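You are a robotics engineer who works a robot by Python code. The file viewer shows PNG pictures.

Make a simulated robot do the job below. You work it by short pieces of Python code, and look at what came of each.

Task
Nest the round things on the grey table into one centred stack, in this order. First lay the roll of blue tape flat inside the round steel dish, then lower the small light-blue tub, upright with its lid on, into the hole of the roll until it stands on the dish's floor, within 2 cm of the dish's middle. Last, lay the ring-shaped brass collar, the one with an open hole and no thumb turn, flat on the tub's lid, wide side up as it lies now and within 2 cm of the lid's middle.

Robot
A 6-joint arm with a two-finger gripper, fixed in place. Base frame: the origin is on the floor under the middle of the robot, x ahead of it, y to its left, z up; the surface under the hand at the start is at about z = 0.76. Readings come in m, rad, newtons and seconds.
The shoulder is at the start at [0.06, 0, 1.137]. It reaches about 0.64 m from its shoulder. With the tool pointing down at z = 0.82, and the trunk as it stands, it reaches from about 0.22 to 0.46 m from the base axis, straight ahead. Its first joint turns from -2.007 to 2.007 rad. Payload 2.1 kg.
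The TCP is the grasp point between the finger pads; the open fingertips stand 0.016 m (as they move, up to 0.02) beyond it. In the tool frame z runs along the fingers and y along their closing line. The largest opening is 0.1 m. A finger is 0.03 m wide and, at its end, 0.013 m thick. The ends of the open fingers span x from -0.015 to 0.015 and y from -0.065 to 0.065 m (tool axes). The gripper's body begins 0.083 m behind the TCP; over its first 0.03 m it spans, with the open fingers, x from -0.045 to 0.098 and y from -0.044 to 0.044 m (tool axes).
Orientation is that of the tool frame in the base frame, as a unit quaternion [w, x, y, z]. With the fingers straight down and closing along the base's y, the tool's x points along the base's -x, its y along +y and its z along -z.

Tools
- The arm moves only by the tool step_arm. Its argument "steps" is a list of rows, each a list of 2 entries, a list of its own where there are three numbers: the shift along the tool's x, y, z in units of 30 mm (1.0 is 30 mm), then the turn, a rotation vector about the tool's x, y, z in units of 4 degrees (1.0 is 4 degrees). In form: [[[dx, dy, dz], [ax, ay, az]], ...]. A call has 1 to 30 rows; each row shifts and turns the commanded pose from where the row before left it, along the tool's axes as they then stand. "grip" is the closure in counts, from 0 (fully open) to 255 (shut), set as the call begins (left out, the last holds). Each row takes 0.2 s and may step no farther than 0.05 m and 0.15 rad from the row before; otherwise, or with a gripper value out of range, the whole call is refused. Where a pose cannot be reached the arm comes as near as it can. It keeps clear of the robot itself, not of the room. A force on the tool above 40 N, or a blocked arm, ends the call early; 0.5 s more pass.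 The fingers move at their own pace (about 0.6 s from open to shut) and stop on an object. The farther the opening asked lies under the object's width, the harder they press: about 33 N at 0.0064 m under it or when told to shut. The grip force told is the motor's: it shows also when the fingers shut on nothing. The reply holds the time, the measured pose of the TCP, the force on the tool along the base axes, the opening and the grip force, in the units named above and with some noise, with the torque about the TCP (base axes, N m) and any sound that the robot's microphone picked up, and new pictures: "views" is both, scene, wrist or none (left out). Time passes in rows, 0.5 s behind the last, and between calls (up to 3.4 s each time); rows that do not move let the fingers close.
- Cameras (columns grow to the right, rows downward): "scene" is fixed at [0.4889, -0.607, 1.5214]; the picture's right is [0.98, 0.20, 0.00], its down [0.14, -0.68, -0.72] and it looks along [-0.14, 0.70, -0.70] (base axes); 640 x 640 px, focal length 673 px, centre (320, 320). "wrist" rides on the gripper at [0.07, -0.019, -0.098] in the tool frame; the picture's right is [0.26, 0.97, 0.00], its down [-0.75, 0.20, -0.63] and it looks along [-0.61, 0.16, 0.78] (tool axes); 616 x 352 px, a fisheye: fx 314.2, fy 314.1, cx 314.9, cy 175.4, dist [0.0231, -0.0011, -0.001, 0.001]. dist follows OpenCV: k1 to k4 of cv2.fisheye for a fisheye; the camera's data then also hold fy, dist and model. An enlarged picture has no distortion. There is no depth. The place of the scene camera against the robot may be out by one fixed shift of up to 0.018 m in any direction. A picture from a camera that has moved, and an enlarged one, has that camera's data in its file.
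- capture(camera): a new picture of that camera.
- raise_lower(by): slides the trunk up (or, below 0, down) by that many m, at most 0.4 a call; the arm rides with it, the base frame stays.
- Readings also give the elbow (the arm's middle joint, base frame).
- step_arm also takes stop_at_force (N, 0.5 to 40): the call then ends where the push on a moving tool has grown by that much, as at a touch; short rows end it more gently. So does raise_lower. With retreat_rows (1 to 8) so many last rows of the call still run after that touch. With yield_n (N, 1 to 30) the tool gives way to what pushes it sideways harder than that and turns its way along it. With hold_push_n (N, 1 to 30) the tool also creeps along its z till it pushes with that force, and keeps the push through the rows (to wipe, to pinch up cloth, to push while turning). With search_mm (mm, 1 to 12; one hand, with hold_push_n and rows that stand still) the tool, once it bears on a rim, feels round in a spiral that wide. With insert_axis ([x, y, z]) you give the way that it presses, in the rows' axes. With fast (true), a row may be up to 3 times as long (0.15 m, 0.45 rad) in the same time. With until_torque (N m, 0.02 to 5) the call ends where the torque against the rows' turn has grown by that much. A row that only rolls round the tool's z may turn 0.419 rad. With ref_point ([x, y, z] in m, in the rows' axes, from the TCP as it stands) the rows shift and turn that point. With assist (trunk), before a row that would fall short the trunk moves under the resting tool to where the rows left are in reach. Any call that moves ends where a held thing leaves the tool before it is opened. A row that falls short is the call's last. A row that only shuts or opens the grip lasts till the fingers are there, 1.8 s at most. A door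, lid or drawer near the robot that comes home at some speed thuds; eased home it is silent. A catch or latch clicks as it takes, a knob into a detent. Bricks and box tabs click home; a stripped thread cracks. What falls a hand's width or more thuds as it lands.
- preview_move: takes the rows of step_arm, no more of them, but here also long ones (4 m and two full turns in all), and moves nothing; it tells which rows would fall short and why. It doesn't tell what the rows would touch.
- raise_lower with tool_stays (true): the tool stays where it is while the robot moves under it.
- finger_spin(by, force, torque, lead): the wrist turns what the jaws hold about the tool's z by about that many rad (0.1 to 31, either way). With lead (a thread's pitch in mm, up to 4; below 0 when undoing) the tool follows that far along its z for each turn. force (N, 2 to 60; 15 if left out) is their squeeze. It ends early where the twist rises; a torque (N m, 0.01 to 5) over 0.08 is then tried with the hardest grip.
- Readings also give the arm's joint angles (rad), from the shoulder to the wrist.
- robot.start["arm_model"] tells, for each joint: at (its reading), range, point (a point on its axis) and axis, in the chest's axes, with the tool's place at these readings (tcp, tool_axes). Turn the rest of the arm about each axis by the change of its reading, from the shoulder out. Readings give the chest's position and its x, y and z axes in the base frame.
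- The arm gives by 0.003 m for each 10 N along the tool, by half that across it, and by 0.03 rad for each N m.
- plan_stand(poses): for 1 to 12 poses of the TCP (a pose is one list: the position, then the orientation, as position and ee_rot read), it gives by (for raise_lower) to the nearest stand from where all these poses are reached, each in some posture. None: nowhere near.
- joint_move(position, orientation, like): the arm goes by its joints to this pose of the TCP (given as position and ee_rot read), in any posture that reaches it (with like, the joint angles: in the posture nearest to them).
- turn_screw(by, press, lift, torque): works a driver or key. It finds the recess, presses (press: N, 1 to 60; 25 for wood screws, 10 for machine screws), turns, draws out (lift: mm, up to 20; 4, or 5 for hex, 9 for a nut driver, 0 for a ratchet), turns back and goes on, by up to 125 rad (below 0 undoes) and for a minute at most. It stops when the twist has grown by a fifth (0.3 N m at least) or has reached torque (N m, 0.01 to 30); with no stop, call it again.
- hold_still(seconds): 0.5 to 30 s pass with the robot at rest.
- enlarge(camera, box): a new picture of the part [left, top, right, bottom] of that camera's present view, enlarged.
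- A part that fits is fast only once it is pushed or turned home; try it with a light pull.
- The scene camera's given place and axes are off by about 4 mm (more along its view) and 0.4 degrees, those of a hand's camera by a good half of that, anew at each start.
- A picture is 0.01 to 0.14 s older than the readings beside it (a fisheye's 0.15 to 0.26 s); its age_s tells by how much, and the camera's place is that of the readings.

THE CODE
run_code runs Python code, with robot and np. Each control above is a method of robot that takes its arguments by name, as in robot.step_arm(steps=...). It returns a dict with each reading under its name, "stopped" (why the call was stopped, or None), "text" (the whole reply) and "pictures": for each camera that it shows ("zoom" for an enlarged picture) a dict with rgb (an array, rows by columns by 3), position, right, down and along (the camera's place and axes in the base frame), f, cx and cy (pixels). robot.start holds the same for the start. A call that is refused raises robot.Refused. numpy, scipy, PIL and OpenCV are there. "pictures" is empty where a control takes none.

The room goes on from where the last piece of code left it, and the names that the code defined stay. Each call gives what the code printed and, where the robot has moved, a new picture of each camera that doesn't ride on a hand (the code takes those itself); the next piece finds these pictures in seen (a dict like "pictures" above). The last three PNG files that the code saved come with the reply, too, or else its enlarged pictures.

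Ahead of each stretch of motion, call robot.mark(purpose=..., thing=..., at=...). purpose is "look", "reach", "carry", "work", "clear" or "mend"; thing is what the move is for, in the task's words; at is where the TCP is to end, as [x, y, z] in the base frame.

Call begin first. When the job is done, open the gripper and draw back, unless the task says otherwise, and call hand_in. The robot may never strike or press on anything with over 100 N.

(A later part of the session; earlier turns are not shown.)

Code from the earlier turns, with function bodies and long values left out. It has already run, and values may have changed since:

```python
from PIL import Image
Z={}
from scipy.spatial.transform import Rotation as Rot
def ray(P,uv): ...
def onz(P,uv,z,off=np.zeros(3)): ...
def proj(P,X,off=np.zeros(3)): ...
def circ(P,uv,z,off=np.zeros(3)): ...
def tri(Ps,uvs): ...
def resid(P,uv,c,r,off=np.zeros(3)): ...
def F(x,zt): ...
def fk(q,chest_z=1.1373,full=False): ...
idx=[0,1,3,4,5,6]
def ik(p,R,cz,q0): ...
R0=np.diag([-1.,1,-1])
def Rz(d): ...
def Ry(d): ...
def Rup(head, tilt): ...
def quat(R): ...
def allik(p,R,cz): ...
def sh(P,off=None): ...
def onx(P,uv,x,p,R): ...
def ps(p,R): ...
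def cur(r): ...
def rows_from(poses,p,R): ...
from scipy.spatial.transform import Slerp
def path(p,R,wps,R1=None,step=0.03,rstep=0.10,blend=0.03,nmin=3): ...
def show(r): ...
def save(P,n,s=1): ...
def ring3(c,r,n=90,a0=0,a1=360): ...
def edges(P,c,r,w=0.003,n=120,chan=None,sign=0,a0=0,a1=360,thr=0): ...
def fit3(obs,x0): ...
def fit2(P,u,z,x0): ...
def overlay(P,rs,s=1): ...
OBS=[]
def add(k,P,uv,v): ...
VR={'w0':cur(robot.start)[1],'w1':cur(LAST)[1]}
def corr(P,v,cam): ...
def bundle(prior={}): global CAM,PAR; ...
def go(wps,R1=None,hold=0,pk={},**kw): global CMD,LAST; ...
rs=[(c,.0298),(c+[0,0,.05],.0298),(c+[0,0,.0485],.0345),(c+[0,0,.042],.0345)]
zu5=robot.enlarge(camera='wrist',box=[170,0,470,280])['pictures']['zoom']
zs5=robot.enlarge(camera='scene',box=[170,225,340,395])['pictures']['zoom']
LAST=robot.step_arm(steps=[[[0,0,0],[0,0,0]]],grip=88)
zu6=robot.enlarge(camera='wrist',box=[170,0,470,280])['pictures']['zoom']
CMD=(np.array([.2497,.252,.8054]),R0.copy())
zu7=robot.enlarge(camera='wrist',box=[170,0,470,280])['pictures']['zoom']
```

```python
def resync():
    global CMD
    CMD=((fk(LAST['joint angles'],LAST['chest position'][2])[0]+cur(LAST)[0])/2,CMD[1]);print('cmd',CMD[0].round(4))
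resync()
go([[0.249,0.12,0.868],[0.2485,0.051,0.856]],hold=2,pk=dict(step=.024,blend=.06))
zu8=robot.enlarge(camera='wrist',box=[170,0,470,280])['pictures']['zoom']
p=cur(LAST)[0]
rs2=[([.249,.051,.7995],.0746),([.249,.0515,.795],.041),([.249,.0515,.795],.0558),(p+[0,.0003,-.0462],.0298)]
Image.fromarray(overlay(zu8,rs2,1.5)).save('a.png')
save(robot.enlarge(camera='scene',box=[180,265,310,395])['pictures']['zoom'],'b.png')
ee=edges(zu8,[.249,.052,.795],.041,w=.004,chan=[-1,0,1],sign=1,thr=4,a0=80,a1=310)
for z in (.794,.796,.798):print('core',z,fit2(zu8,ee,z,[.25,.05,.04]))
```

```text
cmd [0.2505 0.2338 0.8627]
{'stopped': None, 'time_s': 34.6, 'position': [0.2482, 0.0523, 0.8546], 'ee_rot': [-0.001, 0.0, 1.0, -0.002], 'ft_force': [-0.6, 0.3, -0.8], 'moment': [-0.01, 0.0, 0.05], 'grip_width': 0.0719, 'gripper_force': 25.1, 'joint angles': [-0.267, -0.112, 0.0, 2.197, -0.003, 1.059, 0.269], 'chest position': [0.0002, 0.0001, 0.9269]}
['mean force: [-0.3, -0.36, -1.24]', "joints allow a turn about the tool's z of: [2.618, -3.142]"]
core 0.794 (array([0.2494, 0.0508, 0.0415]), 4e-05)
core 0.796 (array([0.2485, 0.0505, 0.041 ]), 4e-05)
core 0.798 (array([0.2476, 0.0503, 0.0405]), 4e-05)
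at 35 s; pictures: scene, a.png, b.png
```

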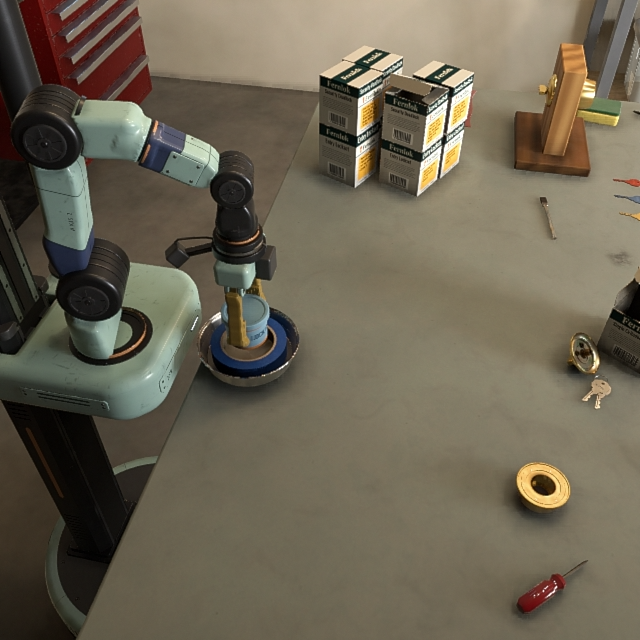

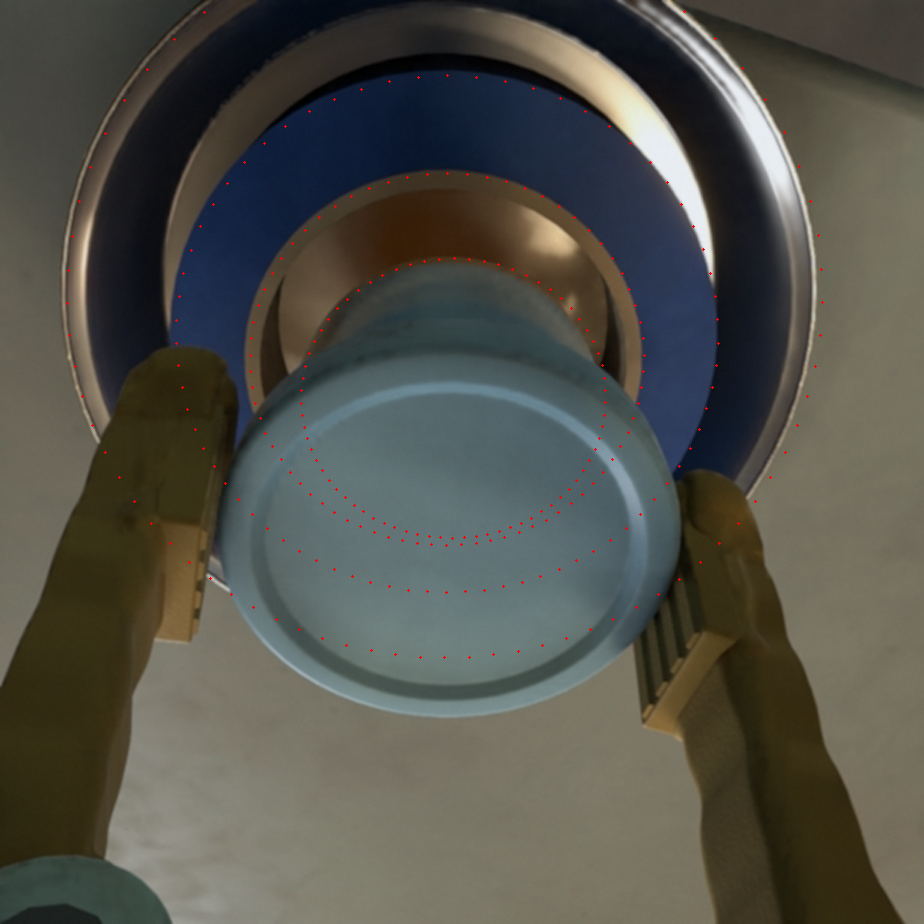

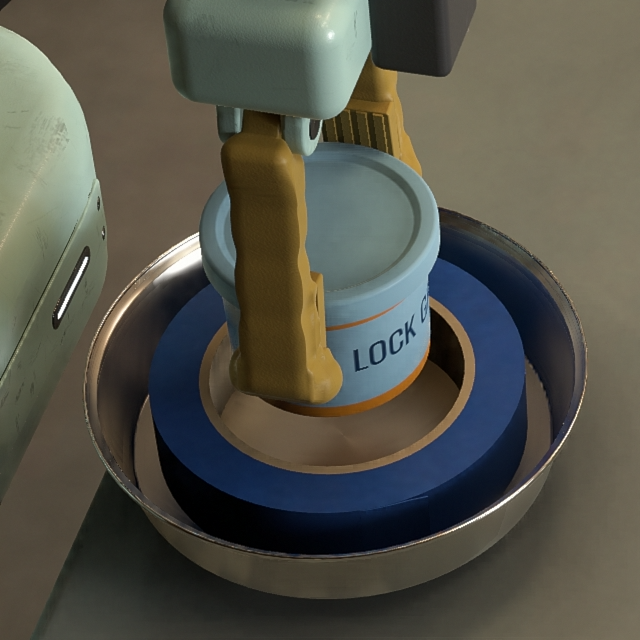

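```python
resync()
go([[0.2485,0.0508,0.815]],pk=dict(step=.005),stop_at_force=3)
save(robot.enlarge(camera='wrist',box=[140,0,500,300])['pictures']['zoom'],'a.png')
save(robot.enlarge(camera='scene',box=[180,265,310,395])['pictures']['zoom'],'b.png')
```

```text
cmd [0.2483 0.0516 0.8544]
{'stopped': "stopped in row 11: the force on the tool changed by as much as was asked; the commanded pose now lies on the row's line, as far along as the tool got", 'time_s': 37.4, 'position': [0.2475, 0.0505, 0.8193], 'ee_rot': [-0.001, 0.0, 1.0, -0.002], 'ft_force': [0.6, -0.5, 0.8], 'moment': [0.0, -0.01, -0.02], 'grip_width': 0.0719, 'gripper_force': 25.7, 'joint angles': [-0.258, -0.037, 0.0, 2.306, -0.003, 0.874, 0.262], 'chest position': [0.0001, -0.0, 0.9269]}
["joints allow a turn about the tool's z of: [2.618, -3.142]", "stopped in row 11: the force on the tool changed by as much as was asked; the commanded pose now lies on the row's line, as far along as the tool got"]
at 37 s; pictures: scene, a.png, b.png
```

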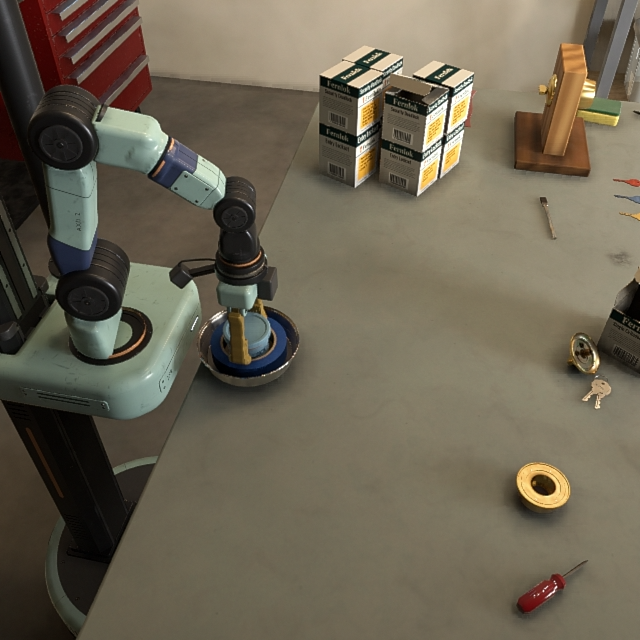

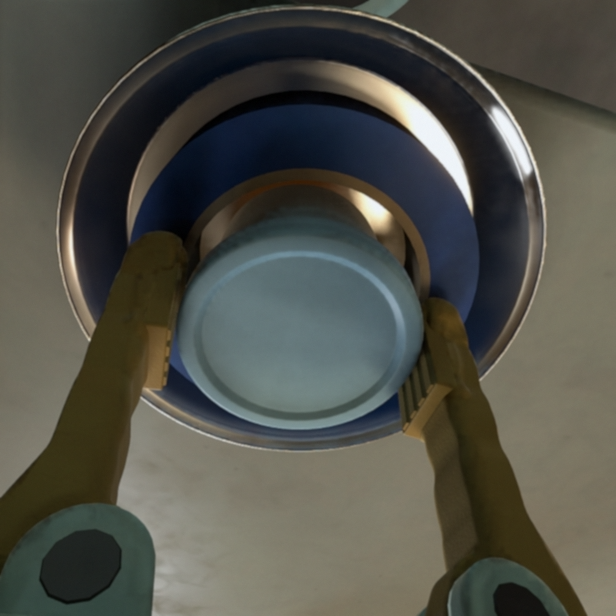

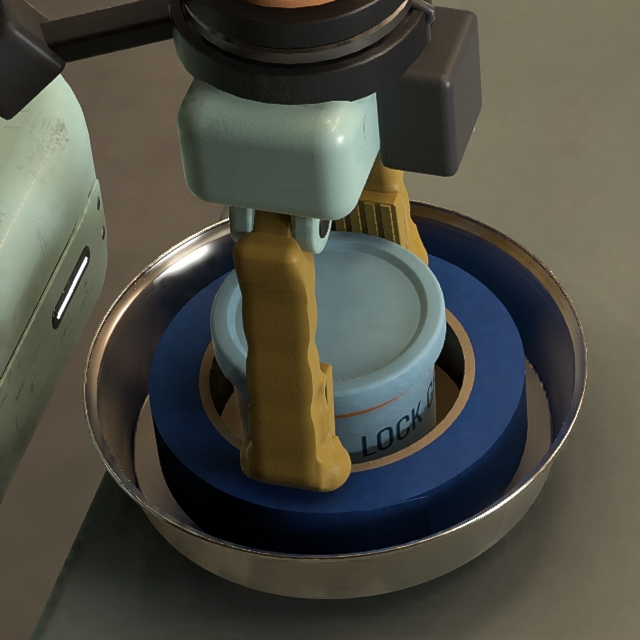

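```python
zs9=robot.enlarge(camera='scene',box=[180,265,310,395])['pictures']['zoom']
def rel(P,p):
    Q=corr(P,'s',CAM);Q['position']=Q['position']-p;return Q
A_,B_=rel(Z['rob'],np.array([.2674,-.1824,1.0929])),rel(zs9,np.array([.2478,.0505,.8193]))
for a,b in [((530,298),(460,175)),((516,208),(458,68)),((543,158),(482,22)),((420,596),(325,490)),((439,578),(352,470))]:
    X,e=tri([A_,B_],[a,b]);print((R0.T@X).round(4),np.round(e,4))
OBS=[o for o in OBS if o[3]!='w2'];VR.pop('w2',None);VR.pop('w3',None)
bundle(dict(zt=(.7585,.001),dish_x=(.2485,.0007),dish_y=(.0508,.0007),tub_x=(.2498,.0007),tub_y=(.252,.001)))
CZ=.9269
cc=np.array([.668,-.099,.782])
for tilt in (68,70,72):
  for head in (-3,0,2):
    R=Rup(head,tilt);out=[]
    for d in ([0,0,0],[-.02,0,.025],[-.04,0,.05]):
        q,e=ik(cc+d,R,CZ,[.2,1.4,0,.55,1.7,.2,1.4]);out.append((q[idx].round(2).tolist(),round(e,4)))
    print(tilt,head,out)
```

```text
[-0.0497 -0.02   -0.0887] [0.0005 0.0005]
[-0.0472 -0.0115 -0.1174] [0.0022 0.0022]
[-0.0533 -0.0036 -0.1293] [0.0006 0.0006]
[-0.0235 -0.0778 -0.0141] [0.0041 0.0041]
[-0.0318 -0.0782 -0.0247] [0.004 0.004]
{'ox': (2.4044, 0.0), 'oy': (-4.5236, 0.0), 'oz': (-15.2447, 0.0), 'zt': (0.7585, 0.0009), 'tape_x': (0.3811, 0.0009), 'tape_y': (-0.1581, 0.001), 'dish_x': (0.2487, 0.0005), 'dish_y': (0.051, 0.0006), 'tub_x': (0.2497, 0.0006), 'tub_y': (0.2517, 0.0008), 'collar_x': (0.6693, 0.0014), 'collar_y': (-0.0995, 0.0013), 'tape_h': (0.0244, 0.0004), 'dish_h': (0.0401, 0.0007), 'floor_h': (0.0108, 0.0008), 'tub_h': (0.0498, 0.0009), 'collar_h': (0.0228, 0.0004), 'tape_ro': (0.0558, 0.0002), 'tape_rc': (0.041, 0.0001), 'tape_ri': (0.0378, 0.0001), 'dish_rr': (0.0746, 0.0002), 'dish_rf': (0.0634, 0.0002), 'dish_rb': (0.0573, 0.0006), 'tub_ri': (0.0298, 0.0002), 'tub_rb':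 (0.03, 0.0007), 'collar_r': (0.0324, 0.0001), 'collar_rb': (0.0264, 0.0004)}
{'s': [-0.0024, 0.0091, -0.0109, -0.004, -0.0036, 0.0002], 'w': [0.001, -0.0009, -0.0003, -0.0027, -0.0015, 0.002], 'w0': [0.0007, -0.0001, 0.0004, 0.0006, -0.0014, -0.0017], 'w1': [-0.0008, -0.0, -0.0003, 0.0001, 0.001, 0.0012]} 0.7983355296960049
68 -3 [([0.21, 1.43, 0.62, 2.06, 0.17, 1.01], np.float64(0.0)), ([0.23, 1.18, 1.02, 2.54, 0.28, 0.52], np.float64(0.0)), ([0.24, 1.0, 1.26, 2.61, 0.34, 0.44], np.float64(0.0))]
68 0 [([0.24, 1.46, 0.55, 1.75, 0.23, 1.3], np.float64(0.0)), ([0.25, 1.19, 0.99, 2.3, 0.31, 0.72], np.float64(0.0)), ([0.27, 1.01, 1.23, 2.4, 0.37, 0.6], np.float64(0.0))]
68 2 [([0.26, 1.49, 0.47, 1.55, 0.27, 1.48], np.float64(0.0)), ([0.27, 1.2, 0.96, 2.16, 0.34, 0.84], np.float64(0.0)), ([0.28, 1.02, 1.21, 2.28, 0.39, 0.7], np.float64(0.0))]
70 -3 [([0.22, 1.42, 0.66, 2.36, 0.22, 0.71], np.float64(0.0)), ([0.23, 1.18, 1.04, 2.64, 0.34, 0.42], np.float64(0.0)), ([0.24, 1.01, 1.28, 2.68, 0.4, 0.36], np.float64(0.0))]
70 0 [([0.24, 1.45, 0.6, 2.05, 0.26, 1.0], np.float64(0.0)), ([0.25, 1.2, 1.01, 2.42, 0.37, 0.6], np.float64(0.0)), ([0.27, 1.02, 1.26, 2.5, 0.43, 0.51], np.float64(0.0))]
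70 2 [([0.26, 1.48, 0.53, 1.85, 0.29, 1.18], np.float64(0.0)), ([0.27, 1.21, 0.99, 2.29, 0.39, 0.71], np.float64(0.0)), ([0.29, 1.03, 1.24, 2.38, 0.44, 0.6], np.float64(0.0))]
72 -3 [([0.22, 1.43, 0.69, 2.53, 0.27, 0.55], np.float64(0.0)), ([0.23, 1.19, 1.06, 2.7, 0.4, 0.35], np.float64(0.0)), ([0.24, 1.02, 1.3, 2.73, 0.47, 0.31], np.float64(0.0))]
72 0 [([0.24, 1.45, 0.63, 2.25, 0.3, 0.8], np.float64(0.0)), ([0.26, 1.21, 1.03, 2.51, 0.42, 0.51], np.float64(0.0)), ([0.27, 1.03, 1.28, 2.56, 0.48, 0.44], np.float64(0.0))]
72 2 [([0.26, 1.48, 0.57, 2.06, 0.32, 0.96], np.float64(0.0)), ([0.27, 1.22, 1.01, 2.39, 0.44, 0.61], np.float64(0.0)), ([0.29, 1.04, 1.26, 2.46, 0.5, 0.52], np.float64(0.0))]
at 37 s; pictures: 168_zoom.png
```

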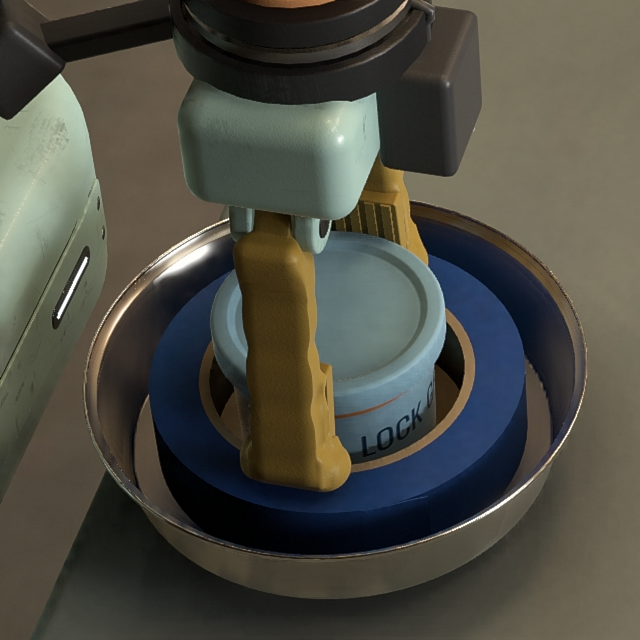

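```python
TILT=68
HP=np.array([[sx*.015,sy*.065,.017] for sx in(-1,1) for sy in(-1,1)]+[[x,y,z] for x in(-.05,.098) for y in(-.044,.044) for z in(-.083,-.125)])
def low(p,R):return (p+HP@R.T)[:,2].min()
pre=np.array([.648,-.0995,.822]);Rg=Rup(0,TILT)
qa,_=ik(np.array([.252,.048,.855]),R0,CZ,LAST['joint angles']);qb,e=ik(pre,Rg,CZ,[.2,1.3,0,.8,2,.3,1]);print(qa.round(2),qb.round(2),e)
def jpath(qa,qb,n=30,bump=np.zeros(7)):
    T=np.linspace(0,1,301);Q=[qa+(qb-qa)*t+bump*4*t*(1-t) for t in T];Ps=[fk(q,CZ) for q in Q]
    d=[max(np.linalg.norm(b[0]-a[0])/.05,np.linalg.norm(Rot.from_matrix(a[1].T@b[1]).as_rotvec())/.15) for a,b in zip(Ps,Ps[1:])]
    s=np.r_[0,np.cumsum(d)];print('min rows',s[-1])
    w=np.ones(n);w[0]=.6;w[-1]=.45;w[-2]=.8;u=np.cumsum(w)/w.sum()*s[-1]
    tt=np.interp(u,s,T);Q=[qa+(qb-qa)*t+bump*4*t*(1-t) for t in tt]
    return [(fk(q,CZ)[0],Rot.from_matrix(fk(q,CZ)[1]).as_matrix()) for q in Q],Q
JP,Q=jpath(qa,qb,25)
for (p,R),q in zip(JP,Q):print(p.round(3),R[:,2].round(2),round(low(p,R),3),q[idx].round(2))
resync()
rows=rows_from([(fk(qa,CZ)[0],R0)]+JP+[(np.array([.669,-.0995,.782]),Rg)],*CMD)
print(robot.preview_move(steps=rows)['text'])
```

```text
[-0.25 -0.1   0.    2.18  0.    1.06  0.25] [0.25 1.15 0.   1.   2.22 0.3  0.8 ] 6.159553767804966e-08
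min rows 21.008699722496974
[0.261 0.059 0.855] [ 0.01  0.05 -1.  ] 0.834 [-0.23 -0.07  2.15  0.06  1.04  0.26]
[0.278 0.076 0.855] [ 0.03  0.14 -0.99] 0.829 [-0.21 -0.01  2.1   0.16  1.01  0.28]
[0.296 0.091 0.856] [ 0.05  0.22 -0.97] 0.825 [-0.19  0.04  2.05  0.25  0.97  0.31]
[0.316 0.105 0.858] [ 0.09  0.3  -0.95] 0.821 [-0.17  0.09  2.    0.35  0.94  0.33]
[0.337 0.116 0.861] [ 0.13  0.36 -0.92] 0.819 [-0.15  0.15  1.95  0.45  0.91  0.36]
[0.359 0.125 0.864] [ 0.17  0.42 -0.89] 0.818 [-0.12  0.2   1.9   0.54  0.87  0.38]
[0.381 0.131 0.867] [ 0.23  0.47 -0.85] 0.818 [-0.1   0.26  1.85  0.64  0.84  0.4 ]
[0.405 0.135 0.87 ] [ 0.28  0.51 -0.81] 0.818 [-0.08  0.31  1.8   0.73  0.81  0.43]
[0.428 0.136 0.874] [ 0.34  0.54 -0.77] 0.818 [-0.06  0.36  1.75  0.82  0.78  0.45]
[0.451 0.134 0.877] [ 0.4   0.55 -0.73] 0.82 [-0.04  0.41  1.7   0.92  0.74  0.48]
[0.474 0.13  0.879] [ 0.46  0.56 -0.69] 0.821 [-0.02  0.47  1.65  1.01  0.71  0.5 ]
[0.496 0.123 0.881] [ 0.52  0.56 -0.64] 0.822 [0.   0.52 1.6  1.1  0.68 0.52]
[0.518 0.113 0.883] [ 0.58  0.55 -0.6 ] 0.824 [0.02 0.57 1.55 1.2  0.65 0.54]
[0.538 0.101 0.883] [ 0.63  0.53 -0.56] 0.825 [0.04 0.62 1.5  1.29 0.62 0.57]
[0.558 0.088 0.883] [ 0.69  0.5  -0.53] 0.826 [0.06 0.67 1.45 1.38 0.59 0.59]
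[0.575 0.072 0.881] [ 0.74  0.46 -0.49] 0.826 [0.08 0.72 1.4  1.47 0.55 0.61]
[0.591 0.054 0.879] [ 0.78  0.42 -0.46] 0.826 [0.11 0.78 1.35 1.56 0.52 0.64]
[0.605 0.035 0.875] [ 0.82  0.37 -0.44] 0.825 [0.13 0.83 1.3  1.65 0.49 0.66]
[0.618 0.015 0.87 ] [ 0.85  0.32 -0.41] 0.824 [0.15 0.88 1.26 1.74 0.46 0.68]
[ 0.628 -0.006  0.864] [ 0.88  0.26 -0.4 ] 0.822 [0.17 0.93 1.21 1.84 0.43 0.71]
[ 0.636 -0.028  0.856] [ 0.9   0.2  -0.38] 0.819 [0.19 0.98 1.16 1.93 0.4  0.73]
[ 0.642 -0.05   0.847] [ 0.92  0.14 -0.38] 0.814 [0.21 1.03 1.11 2.02 0.37 0.75]
[ 0.646 -0.072  0.837] [ 0.93  0.08 -0.37] 0.809 [0.23 1.08 1.06 2.11 0.34 0.77]
[ 0.648 -0.09   0.827] [ 0.93  0.03 -0.37] 0.805 [0.24 1.12 1.02 2.18 0.31 0.79]
[ 0.648 -0.099  0.822] [ 0.93 -0.   -0.37] 0.802 [0.25 1.15 1.   2.22 0.3  0.8 ]
cmd [0.2482 0.0499 0.8195]
every row is in reach
at 37 s; pictures: scene
```

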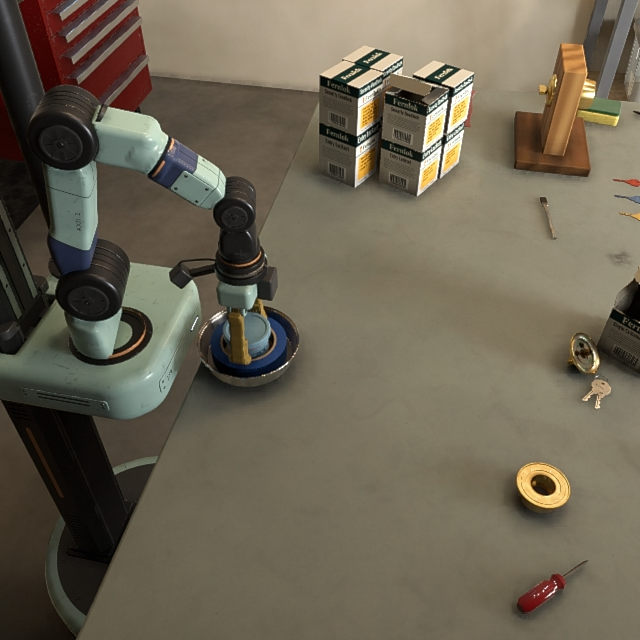

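```python
def trace(PS,q0,pr=True):
    q=np.array(q0,float);Q=[]
    for p,R in PS:
        q,e=ik(p,R,CZ,q);Q.append(q)
        if pr:print(p.round(3),R[:,2].round(2),round(low(p,R),3),q[idx].round(2),round(e,4))
    return Q
p0_=CMD[0]
lift=[(p0_+[0,0,.008],R0),(p0_+[0,0,.024],R0),(p0_+[.004,0,.039],R0)]
a=lift[-1][0];n=len(JP)
w=np.ones(n);w[0]=.6;w[-1]=.45;w[-2]=.8;u=np.cumsum(w)/w.sum()
PS=[]
for (p,R),t in zip(JP,u):
    # rotate the joint-path pose about the first joint so that the TCP lies on the straight line
    rad=np.linalg.norm(p[:2]-[.06,0]);L=a[None,:2]+np.linspace(0,1,2001)[:,None]*(pre-a)[None,:2]
    k=np.abs(np.linalg.norm(L-[.06,0],axis=1)-rad).argmin()
    d=np.degrees(np.arctan2(L[k,1],L[k,0]-.06)-np.arctan2(p[1],p[0]-.06))
    PS.append((np.r_[L[k],p[2]+.012*(1-t)**2],Rz(d)@R))
PS[-1]=(pre,Rg)
PS=lift+PS
Q=trace(PS,LAST['joint angles'])
rows=rows_from(PS,*CMD);print(max(np.linalg.norm(r[0])*.03 for r in rows),max(np.radians(np.linalg.norm(r[1])*4) for r in rows))
print(robot.preview_move(steps=rows)['text'])
```

```text
[0.248 0.05  0.827] [ 0.  0. -1.] 0.81 [-0.26 -0.06  2.29  0.    0.91  0.26] 0.0
[0.248 0.05  0.843] [ 0.  0. -1.] 0.826 [-0.26 -0.1   2.24  0.    1.    0.26] 0.0
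[0.252 0.05  0.858] [ 0.  0. -1.] 0.841 [-0.25 -0.11  2.17  0.    1.08  0.25] 0.0
[0.265 0.045 0.866] [ 0.01  0.05 -1.  ] 0.845 [-0.16 -0.09  2.11  0.06  1.1   0.26] 0.0
[0.288 0.036 0.865] [ 0.05  0.13 -0.99] 0.839 [-0.03 -0.03  2.06  0.15  1.06  0.29] 0.0
[0.312 0.027 0.866] [ 0.11  0.2  -0.97] 0.834 [0.07 0.03 2.02 0.25 1.02 0.32] 0.0
[0.336 0.018 0.867] [ 0.18  0.25 -0.95] 0.83 [0.16 0.08 1.97 0.34 0.98 0.35] 0.0
[0.36  0.009 0.868] [ 0.25  0.29 -0.92] 0.827 [0.22 0.14 1.92 0.43 0.94 0.38] 0.0
[0.384 0.    0.871] [ 0.32  0.32 -0.89] 0.825 [0.27 0.19 1.87 0.53 0.9  0.4 ] 0.0
[ 0.407 -0.009  0.873] [ 0.39  0.34 -0.85] 0.824 [0.31 0.24 1.83 0.62 0.86 0.43] 0.0
[ 0.43  -0.017  0.876] [ 0.46  0.35 -0.81] 0.823 [0.34 0.3  1.78 0.72 0.83 0.45] 0.0
[ 0.451 -0.025  0.878] [ 0.53  0.35 -0.77] 0.823 [0.36 0.35 1.73 0.81 0.79 0.47] 0.0
[ 0.472 -0.033  0.881] [ 0.59  0.35 -0.73] 0.824 [0.37 0.41 1.68 0.9  0.76 0.5 ] 0.0
[ 0.492 -0.041  0.883] [ 0.64  0.34 -0.69] 0.825 [0.38 0.46 1.64 1.   0.72 0.52] 0.0
[ 0.511 -0.048  0.885] [ 0.69  0.33 -0.64] 0.825 [0.38 0.51 1.59 1.09 0.69 0.54] 0.0
[ 0.528 -0.054  0.885] [ 0.73  0.31 -0.6 ] 0.826 [0.38 0.56 1.54 1.18 0.65 0.56] 0.0
[ 0.545 -0.061  0.886] [ 0.77  0.29 -0.56] 0.827 [0.38 0.62 1.49 1.28 0.62 0.58] 0.0
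[ 0.561 -0.067  0.885] [ 0.81  0.27 -0.53] 0.827 [0.37 0.67 1.45 1.37 0.59 0.6 ] 0.0
[ 0.575 -0.072  0.883] [ 0.84  0.24 -0.49] 0.827 [0.36 0.72 1.4  1.46 0.56 0.62] 0.0
[ 0.588 -0.077  0.88 ] [ 0.86  0.22 -0.46] 0.827 [0.35 0.77 1.35 1.56 0.52 0.64] 0.0
[ 0.6   -0.082  0.876] [ 0.88  0.19 -0.44] 0.826 [0.34 0.83 1.3  1.65 0.49 0.66] 0.0
[ 0.611 -0.086  0.871] [ 0.9   0.16 -0.41] 0.824 [0.33 0.88 1.25 1.74 0.46 0.69] 0.0
[ 0.621 -0.089  0.864] [ 0.91  0.13 -0.4 ] 0.822 [0.31 0.93 1.21 1.83 0.43 0.71] 0.0
[ 0.629 -0.092  0.856] [ 0.92  0.1  -0.38] 0.819 [0.3  0.98 1.16 1.92 0.4  0.73] 0.0
[ 0.636 -0.095  0.847] [ 0.92  0.07 -0.38] 0.815 [0.29 1.03 1.11 2.02 0.37 0.75] 0.0
[ 0.642 -0.097  0.837] [ 0.93  0.04 -0.37] 0.809 [0.27 1.08 1.06 2.11 0.34 0.77] 0.0
[ 0.646 -0.099  0.827] [ 0.93  0.01 -0.37] 0.805 [0.26 1.12 1.02 2.18 0.31 0.79] 0.0
[ 0.648 -0.1    0.822] [ 0.93  0.   -0.37] 0.802 [0.25 1.15 1.   2.22 0.3  0.8 ] 0.0
0.025864712930744563 0.22545972328518735
every row is in reach
at 37 s; pictures: scene
```

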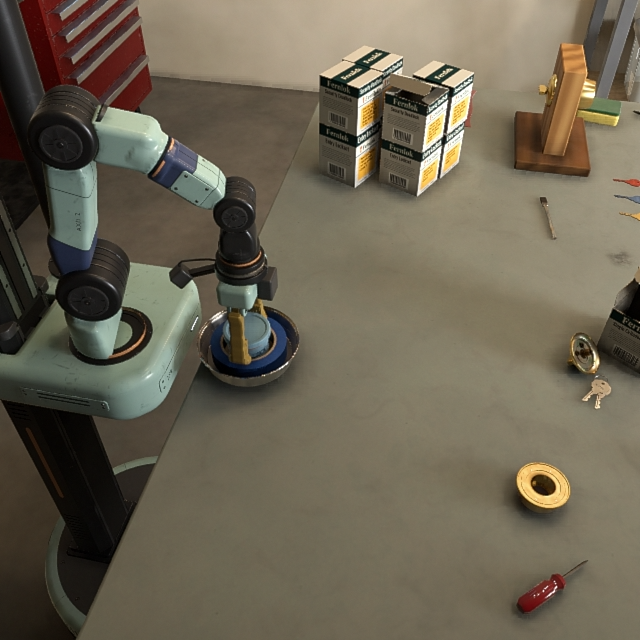

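```python
def resample(PS,start,frac=0.88,smax=.05):
    A=[start]+PS
    d=[max(np.linalg.norm(b[0]-a[0])/smax,np.linalg.norm(Rot.from_matrix(a[1].T@b[1]).as_rotvec())/.15)+1e-9 for a,b in zip(A,A[1:])]
    s=np.r_[0,np.cumsum(d)];n=int(np.ceil(s[-1]/frac+1.35))
    w=np.ones(n);w[0]=.5;w[1]=.9;w[-1]=.45;w[-2]=.8;u=np.minimum(np.cumsum(w)/w.sum()*s[-1],s[-1])
    sl=Slerp(s,Rot.from_matrix([x[1] for x in A]));P=np.array([x[0] for x in A])
    return [(np.array([np.interp(k,s,P[:,j]) for j in range(3)]),sl(k).as_matrix()) for k in u]
def run(PS,hold=0,**kw):
    global LAST,CMD
    rows=rows_from(PS,*CMD)+[[[0,0,0],[0,0,0]]]*hold
    pv=robot.preview_move(steps=rows)['text']
    assert pv.startswith('every row'),pv
    LAST=robot.step_arm(steps=rows,**kw);show(LAST)
    CMD=PS[-1] if not LAST['stopped'] else cur(LAST)
    return LAST
SW=resample(PS[3:],lift[-1]);print(len(SW));assert len(SW)<=29
robot.mark(purpose='clear',thing='small light-blue tub',at=lift[-1][0].round(3).tolist())
LAST=robot.step_arm(steps=[[[0,0,0],[0,0,0]]],grip=15);show(LAST)
assert LAST['grip_width']>.085
run(lift)
assert not LAST['stopped']
robot.mark(purpose='reach',thing='ring-shaped brass collar',at=[0.669,-0.0995,0.782])
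run(SW,hold=1)
zc6=robot.enlarge(camera='wrist',box=[170,72,470,352])['pictures']['zoom']
Image.fromarray(overlay(zc6,[([.6693,-.0995,.7813],.0324)],1.5)).save('a.png')
zs10=robot.enlarge(camera='scene',box=[190,280,310,400])['pictures']['zoom'];save(zs10,'b.png')
```

```text
26
{'stopped': None, 'time_s': 38.1, 'position': [0.2475, 0.0506, 0.8192], 'ee_rot': [-0.001, 0.0, 1.0, -0.002], 'ft_force': [-0.1, 0.0, -0.5], 'moment': [0.01, 0.03, -0.01], 'grip_width': 0.0945, 'gripper_force': 0.0, 'joint angles': [-0.26, -0.037, 0.0, 2.306, -0.003, 0.874, 0.262], 'chest position': [0.0001, -0.0, 0.9269]}
['mean force: [0.22, -0.11, 0.21]', "joints allow a turn about the tool's z of: [2.618, -3.142]"]
{'stopped': None, 'time_s': 39.2, 'position': [0.2529, 0.0496, 0.8587], 'ee_rot': [-0.001, 0.0, 1.0, -0.002], 'ft_force': [0.2, -0.7, 0.4], 'moment': [0.03, -0.02, -0.01], 'grip_width': 0.0945, 'gripper_force': 0.0, 'joint angles': [-0.251, -0.105, 0.0, 2.164, -0.003, 1.086, 0.255], 'chest position': [0.0001, 0.0001, 0.9269]}
["joints allow a turn about the tool's z of: [2.618, -3.142]"]
{'stopped': None, 'time_s': 44.9, 'position': [0.6469, -0.1003, 0.8227], 'ee_rot': [-0.001, 0.828, 0.0, 0.56], 'ft_force': [0.4, 0.4, -0.3], 'moment': [0.01, -0.01, 0.03], 'grip_width': 0.0945, 'gripper_force': 0.0, 'joint angles': [0.257, 1.147, 0.0, 1.002, 2.217, 0.298, 0.808], 'chest position': [0.0001, -0.0001, 0.9269]}
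["joints allow a turn about the tool's z of: [2.269, -3.84]"]
at 45 s; pictures: scene, a.png, b.png
```

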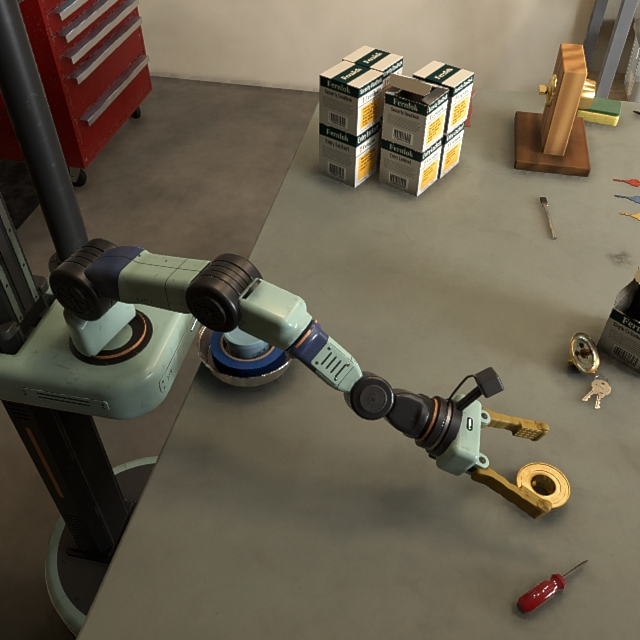

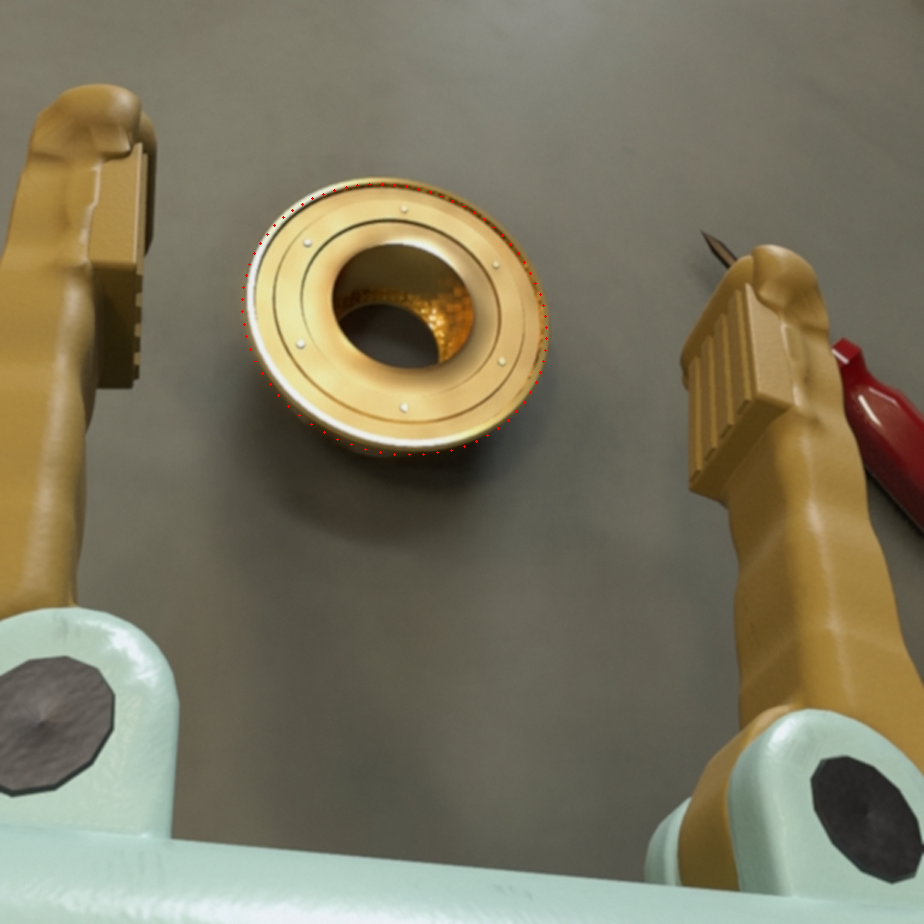

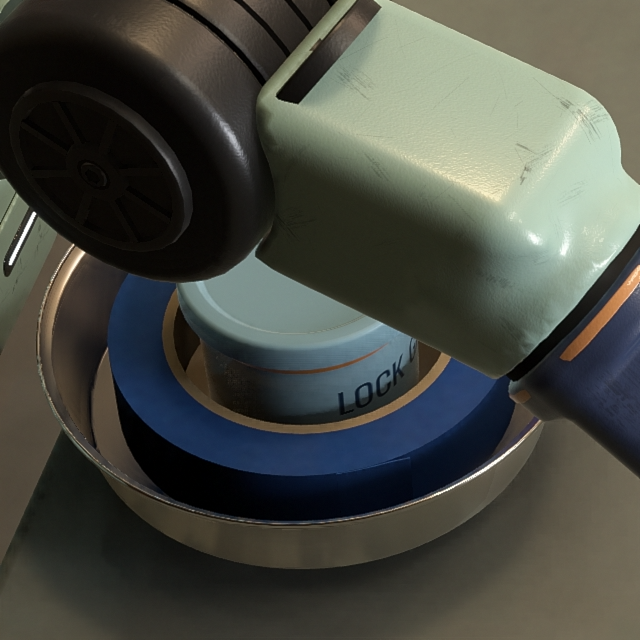

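```python
zc7=robot.enlarge(camera='wrist',box=[235,115,365,245])['pictures']['zoom']
ec=edges(zc7,[.670,-.0995,.7813],.0324,w=.003,chan=[1,0,-1],sign=-1,thr=3)
for z in (.779,.781,.783):print(z,circ(zc6,np.array([(380,178),(245,296),(548,325),(415,452)])/1.5,z),fit2(zc7,ec,z,[.67,-.1,.03]))
resync()
go([[0.663,-0.0997,0.797],[0.670,-0.0997,0.7825]],Rg,hold=1,pk=dict(step=.007),stop_at_force=6)
print(fk(LAST['joint angles'],LAST['chest position'][2])[0])
zc8=robot.enlarge(camera='wrist',box=[170,72,470,352])['pictures']['zoom']
Image.fromarray(overlay(zc8,[([.6703,-.0995,.7813],.0324),(cur(LAST)[0],0)],1.5)).save('a.png')
save(robot.enlarge(camera='scene',box=[440,400,600,560])['pictures']['zoom'],'b.png')
```

```text
0.779 (array([ 0.6721, -0.1   ,  0.0333]), 0.00032) (array([ 0.6732, -0.1009,  0.0323]), 0.00022)
0.781 (array([ 0.6708, -0.0997,  0.0328]), 0.00032) (array([ 0.6719, -0.1006,  0.0318]), 0.00022)
0.783 (array([ 0.6696, -0.0995,  0.0324]), 0.00031) (array([ 0.6707, -0.1004,  0.0314]), 0.00022)
cmd [ 0.6473 -0.1007  0.8223]
{'stopped': None, 'time_s': 47.6, 'position': [0.6702, -0.099, 0.784], 'ee_rot': [0.0, 0.828, 0.0, 0.561], 'ft_force': [0.0, 0.2, -0.6], 'moment': [-0.01, 0.02, -0.01], 'grip_width': 0.0945, 'gripper_force': 0.2, 'joint angles': [0.241, 1.452, 0.0, 0.501, 1.534, 0.222, 1.518], 'chest position': [-0.0006, -0.0006, 0.9156]}
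["joints allow a turn about the tool's z of: [1.571, -5.236]"]
[ 0.6708416  -0.10034824  0.78266482]
at 48 s; pictures: scene, a.png, b.png
```

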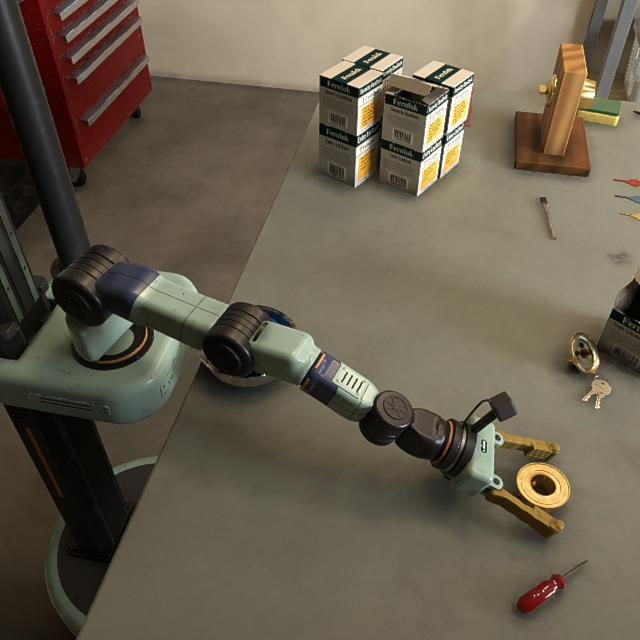

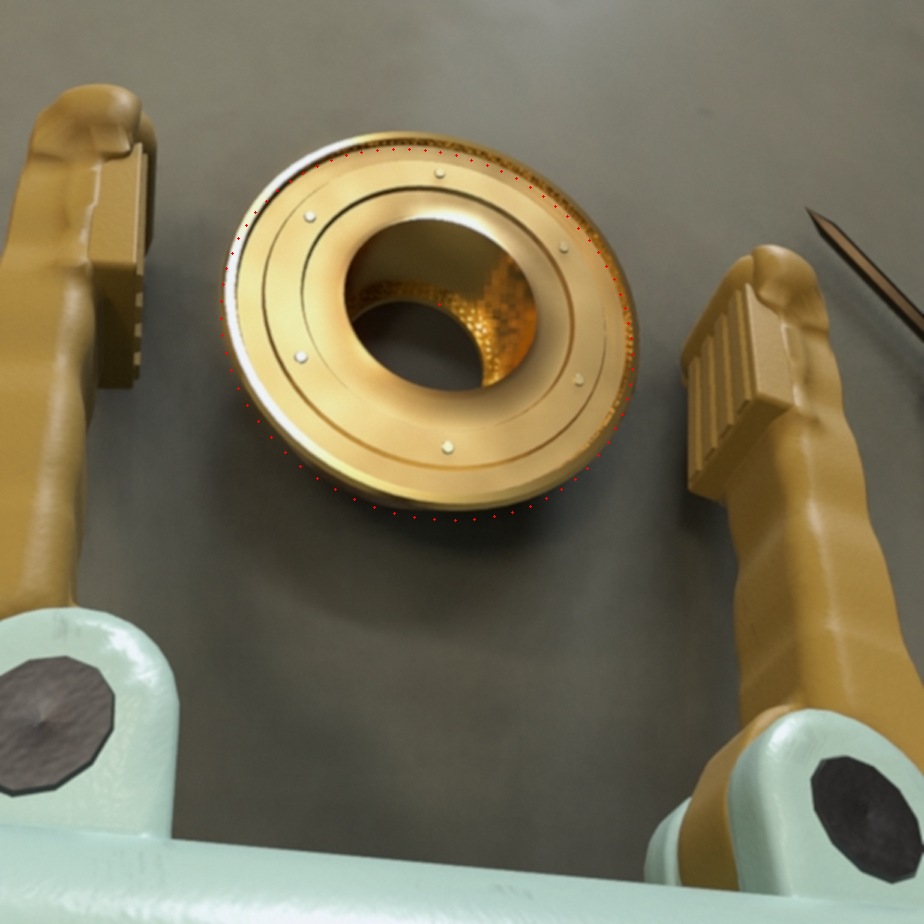

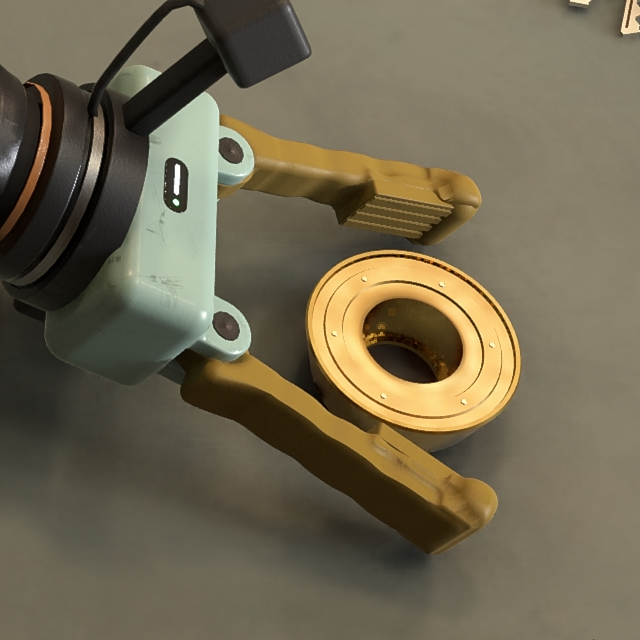

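```python
LAST=robot.step_arm(steps=[[[0,0,0],[0,0,0]]],grip=102);show(LAST);G3=LAST
zc9=robot.enlarge(camera='wrist',box=[170,72,470,352])['pictures']['zoom']
Image.fromarray(np.hstack([zc8['rgb'],zc9['rgb']])).save('a.png')
save(robot.enlarge(camera='scene',box=[440,400,600,560])['pictures']['zoom'],'b.png')
CZ=LAST['chest position'][2]
up=np.array([.645,-.097,.815])
for HEAD in (70,80):
    print(HEAD)
    PSc=path(up,Rg,[[.55,-.02,.87],[.33,.05,.875],[.2485,.0505,.862]],Rup(HEAD,TILT),step=.028,blend=.1)
    Q=trace([(up,Rg)]+PSc,LAST['joint angles'])
```

```text
{'stopped': None, 'time_s': 48.5, 'position': [0.6703, -0.0987, 0.7841], 'ee_rot': [0.001, 0.828, 0.0, 0.56], 'ft_force': [-0.2, -0.4, 0.8], 'moment': [-0.04, 0.01, 0.0], 'grip_width': 0.0647, 'gripper_force': 15.7, 'joint angles': [0.239, 1.454, 0.0, 0.501, 1.536, 0.222, 1.517], 'chest position': [-0.0006, -0.0006, 0.9158]}
['mean force: [0.08, 0.04, -0.02]', "joints allow a turn about the tool's z of: [1.571, -4.712]"]
70
[ 0.645 -0.097  0.815] [ 0.93  0.   -0.37] 0.795 [0.25 1.11 1.05 2.27 0.3  0.75] 0.0
[ 0.638 -0.091  0.819] [ 0.93  0.03 -0.37] 0.799 [0.25 1.06 1.14 2.28 0.35 0.72] 0.0
[ 0.628 -0.083  0.825] [ 0.93  0.06 -0.37] 0.804 [0.26 1.   1.23 2.27 0.4  0.71] 0.0
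[ 0.617 -0.074  0.831] [ 0.92  0.1  -0.37] 0.811 [0.27 0.94 1.34 2.24 0.45 0.7 ] 0.0
[ 0.603 -0.063  0.839] [ 0.91  0.15 -0.37] 0.819 [0.27 0.86 1.44 2.2  0.51 0.7 ] 0.0
[ 0.588 -0.051  0.847] [ 0.9   0.2  -0.37] 0.827 [0.28 0.79 1.55 2.15 0.57 0.71] 0.0
[ 0.57  -0.039  0.855] [ 0.89  0.26 -0.37] 0.835 [0.3  0.72 1.65 2.09 0.63 0.71] 0.0
[ 0.549 -0.028  0.861] [ 0.87  0.32 -0.37] 0.841 [0.32 0.65 1.76 2.03 0.7  0.71] 0.0
[ 0.526 -0.017  0.866] [ 0.84  0.38 -0.37] 0.846 [0.34 0.58 1.86 1.96 0.77 0.7 ] 0.0
[ 0.502 -0.006  0.869] [ 0.81  0.44 -0.37] 0.849 [0.38 0.51 1.96 1.89 0.85 0.69] 0.0
[0.476 0.003 0.871] [ 0.78  0.5  -0.37] 0.851 [0.41 0.46 2.05 1.81 0.92 0.67] 0.0
[0.45  0.012 0.872] [ 0.74  0.56 -0.37] 0.852 [0.46 0.41 2.13 1.73 0.99 0.65] 0.0
[0.424 0.02  0.873] [ 0.69  0.61 -0.37] 0.853 [0.5  0.37 2.2  1.65 1.06 0.62] 0.0
[0.399 0.028 0.873] [ 0.65  0.66 -0.37] 0.853 [0.54 0.33 2.27 1.56 1.13 0.59] 0.0
[0.374 0.035 0.873] [ 0.6   0.71 -0.37] 0.853 [0.59 0.3  2.33 1.47 1.18 0.56] 0.0
[0.35  0.041 0.873] [ 0.55  0.75 -0.37] 0.853 [0.63 0.27 2.38 1.38 1.23 0.53] 0.0
[0.328 0.046 0.872] [ 0.5   0.78 -0.37] 0.852 [0.67 0.25 2.42 1.3  1.28 0.49] 0.0
[0.307 0.049 0.871] [ 0.45  0.81 -0.37] 0.85 [0.72 0.24 2.45 1.22 1.32 0.46] 0.0
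[0.288 0.05  0.868] [ 0.41  0.83 -0.37] 0.848 [0.77 0.23 2.48 1.14 1.35 0.42] 0.0
[0.272 0.05  0.866] [ 0.37  0.85 -0.37] 0.845 [0.81 0.24 2.5  1.06 1.37 0.38] 0.0
[0.259 0.05  0.864] [ 0.34  0.86 -0.37] 0.843 [0.85 0.24 2.51 1.   1.38 0.35] 0.0
[0.248 0.05  0.862] [ 0.32  0.87 -0.37] 0.842 [0.87 0.24 2.52 0.96 1.39 0.33] 0.0
80
[ 0.645 -0.097  0.815] [ 0.93  0.   -0.37] 0.795 [0.25 1.11 1.05 2.27 0.3  0.75] 0.0
[ 0.638 -0.091  0.819] [ 0.93  0.03 -0.37] 0.799 [0.26 1.06 1.13 2.26 0.35 0.74] 0.0
[ 0.628 -0.083  0.825] [ 0.92  0.07 -0.37] 0.804 [0.26 1.01 1.23 2.24 0.4  0.73] 0.0
[ 0.617 -0.074  0.831] [ 0.92  0.12 -0.37] 0.811 [0.27 0.94 1.33 2.2  0.46 0.73] 0.0
[ 0.603 -0.063  0.839] [ 0.91  0.17 -0.37] 0.819 [0.29 0.87 1.42 2.14 0.52 0.75] 0.0
[ 0.588 -0.051  0.847] [ 0.9   0.23 -0.37] 0.827 [0.3  0.8  1.52 2.07 0.59 0.76] 0.0
[ 0.57  -0.039  0.855] [ 0.88  0.3  -0.37] 0.835 [0.32 0.73 1.62 2.   0.66 0.77] 0.0
[ 0.549 -0.028  0.861] [ 0.85  0.36 -0.37] 0.841 [0.34 0.67 1.71 1.93 0.74 0.77] 0.0
[ 0.526 -0.017  0.866] [ 0.82  0.43 -0.37] 0.846 [0.37 0.61 1.8  1.85 0.82 0.77] 0.0
[ 0.502 -0.006  0.869] [ 0.78  0.5  -0.37] 0.849 [0.41 0.55 1.88 1.77 0.9  0.75] 0.0
[0.476 0.003 0.871] [ 0.74  0.56 -0.37] 0.851 [0.44 0.51 1.96 1.68 0.98 0.73] 0.0
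[0.45  0.012 0.872] [ 0.68  0.63 -0.37] 0.852 [0.48 0.47 2.03 1.6  1.06 0.71] 0.0
[0.424 0.02  0.873] [ 0.63  0.68 -0.37] 0.853 [0.52 0.43 2.08 1.51 1.13 0.68] 0.0
[0.399 0.028 0.873] [ 0.57  0.73 -0.37] 0.853 [0.56 0.4  2.14 1.43 1.2  0.65] 0.0
[0.374 0.035 0.873] [ 0.51  0.78 -0.37] 0.853 [0.59 0.38 2.18 1.34 1.26 0.61] 0.0
[0.35  0.041 0.873] [ 0.44  0.81 -0.37] 0.853 [0.62 0.36 2.23 1.26 1.31 0.58] 0.0
[0.328 0.046 0.872] [ 0.38  0.84 -0.37] 0.852 [0.65 0.34 2.26 1.18 1.35 0.54] 0.0
[0.307 0.049 0.871] [ 0.33  0.87 -0.37] 0.85 [0.68 0.33 2.29 1.11 1.39 0.5 ] 0.0
[0.288 0.05  0.868] [ 0.27  0.89 -0.37] 0.848 [0.71 0.33 2.32 1.04 1.42 0.46] 0.0
[0.272 0.05  0.866] [ 0.23  0.9  -0.37] 0.845 [0.74 0.33 2.33 0.97 1.44 0.42] 0.0
[0.259 0.05  0.864] [ 0.19  0.91 -0.37] 0.843 [0.76 0.33 2.35 0.92 1.45 0.39] 0.0
[0.248 0.05  0.862] [ 0.16  0.91 -0.37] 0.842 [0.78 0.33 2.36 0.88 1.46 0.37] 0.0
at 48 s; pictures: scene, a.png, b.png
```

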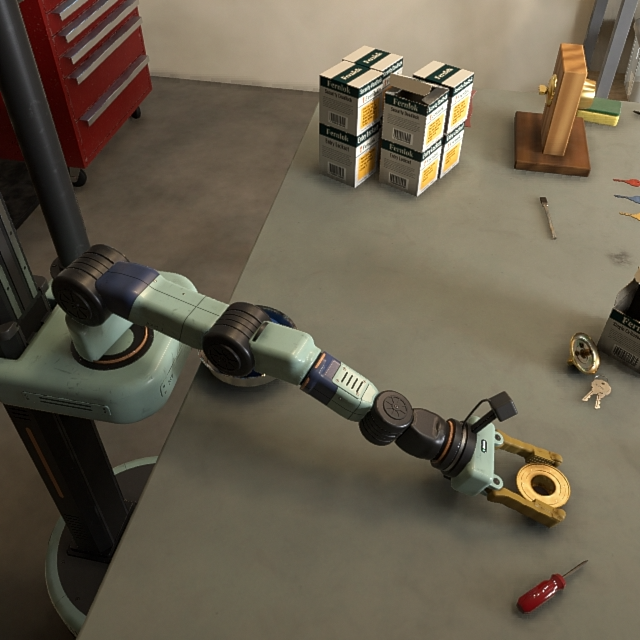

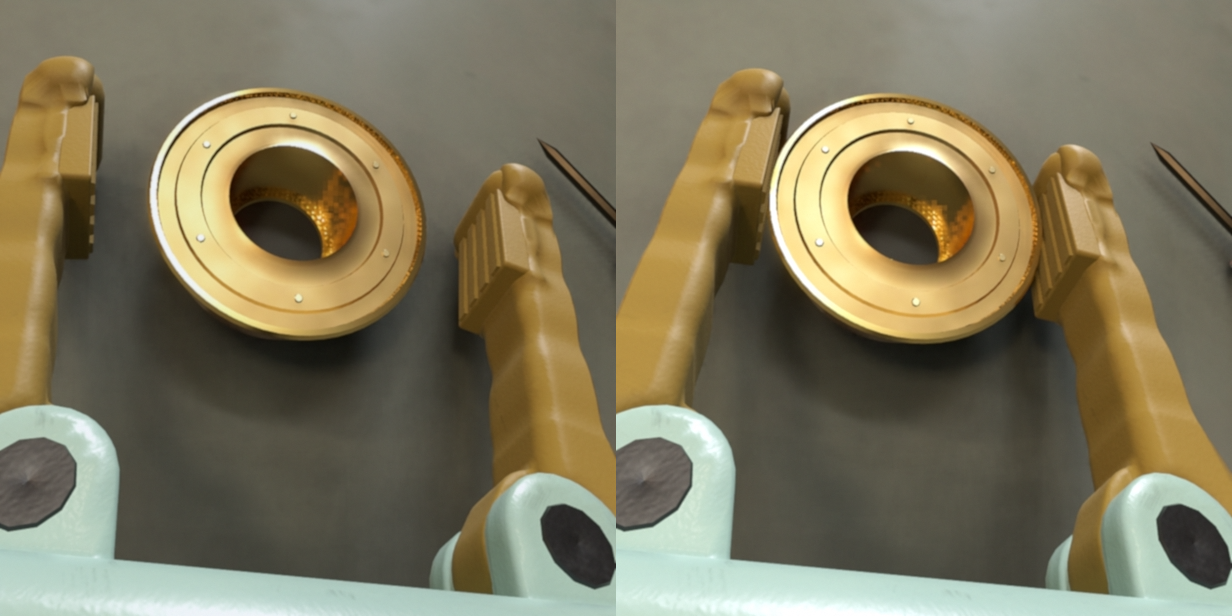

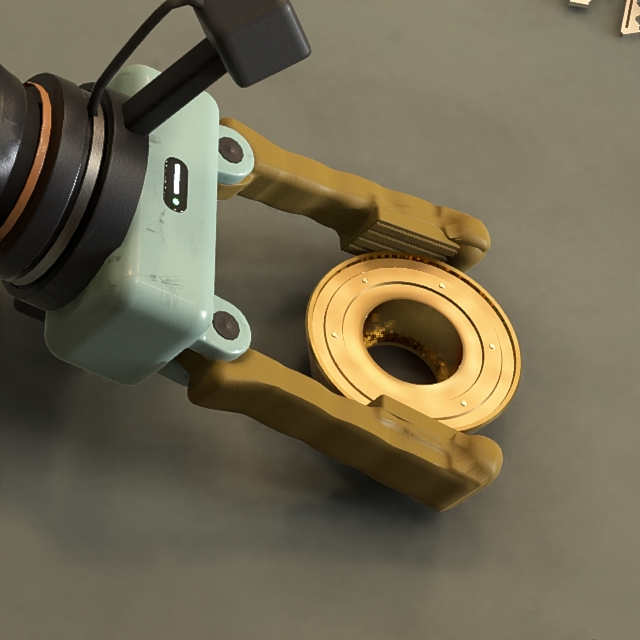

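```python
resync();PG=CMD[0].copy()
robot.mark(purpose='carry',thing='ring-shaped brass collar',at=[0.248,0.049,0.845])
run([CMD,CMD]+path(*CMD,[PG+[-.004,0,.016],up],Rg,step=.009),hold=2,grip=113)
zc10=robot.enlarge(camera='wrist',box=[170,72,470,352])['pictures']['zoom']
Image.fromarray(np.hstack([zc9['rgb'],zc10['rgb']])).save('a.png')
```

```text
cmd [ 0.6706 -0.0989  0.7829]
{'stopped': None, 'time_s': 50.9, 'position': [0.6457, -0.0972, 0.8155], 'ee_rot': [0.0, 0.828, 0.0, 0.56], 'ft_force': [0.0, -0.5, -1.3], 'moment': [0.03, 0.02, 0.04], 'grip_width': 0.0647, 'gripper_force': 31.3, 'joint angles': [0.251, 1.115, 0.0, 1.056, 2.288, 0.311, 0.733], 'chest position': [-0.0004, -0.0007, 0.9158]}
['mean force: [-0.47, 0.27, -1.08]', "joints allow a turn about the tool's z of: [2.269, -3.665]"]
at 51 s; pictures: scene, a.png
```

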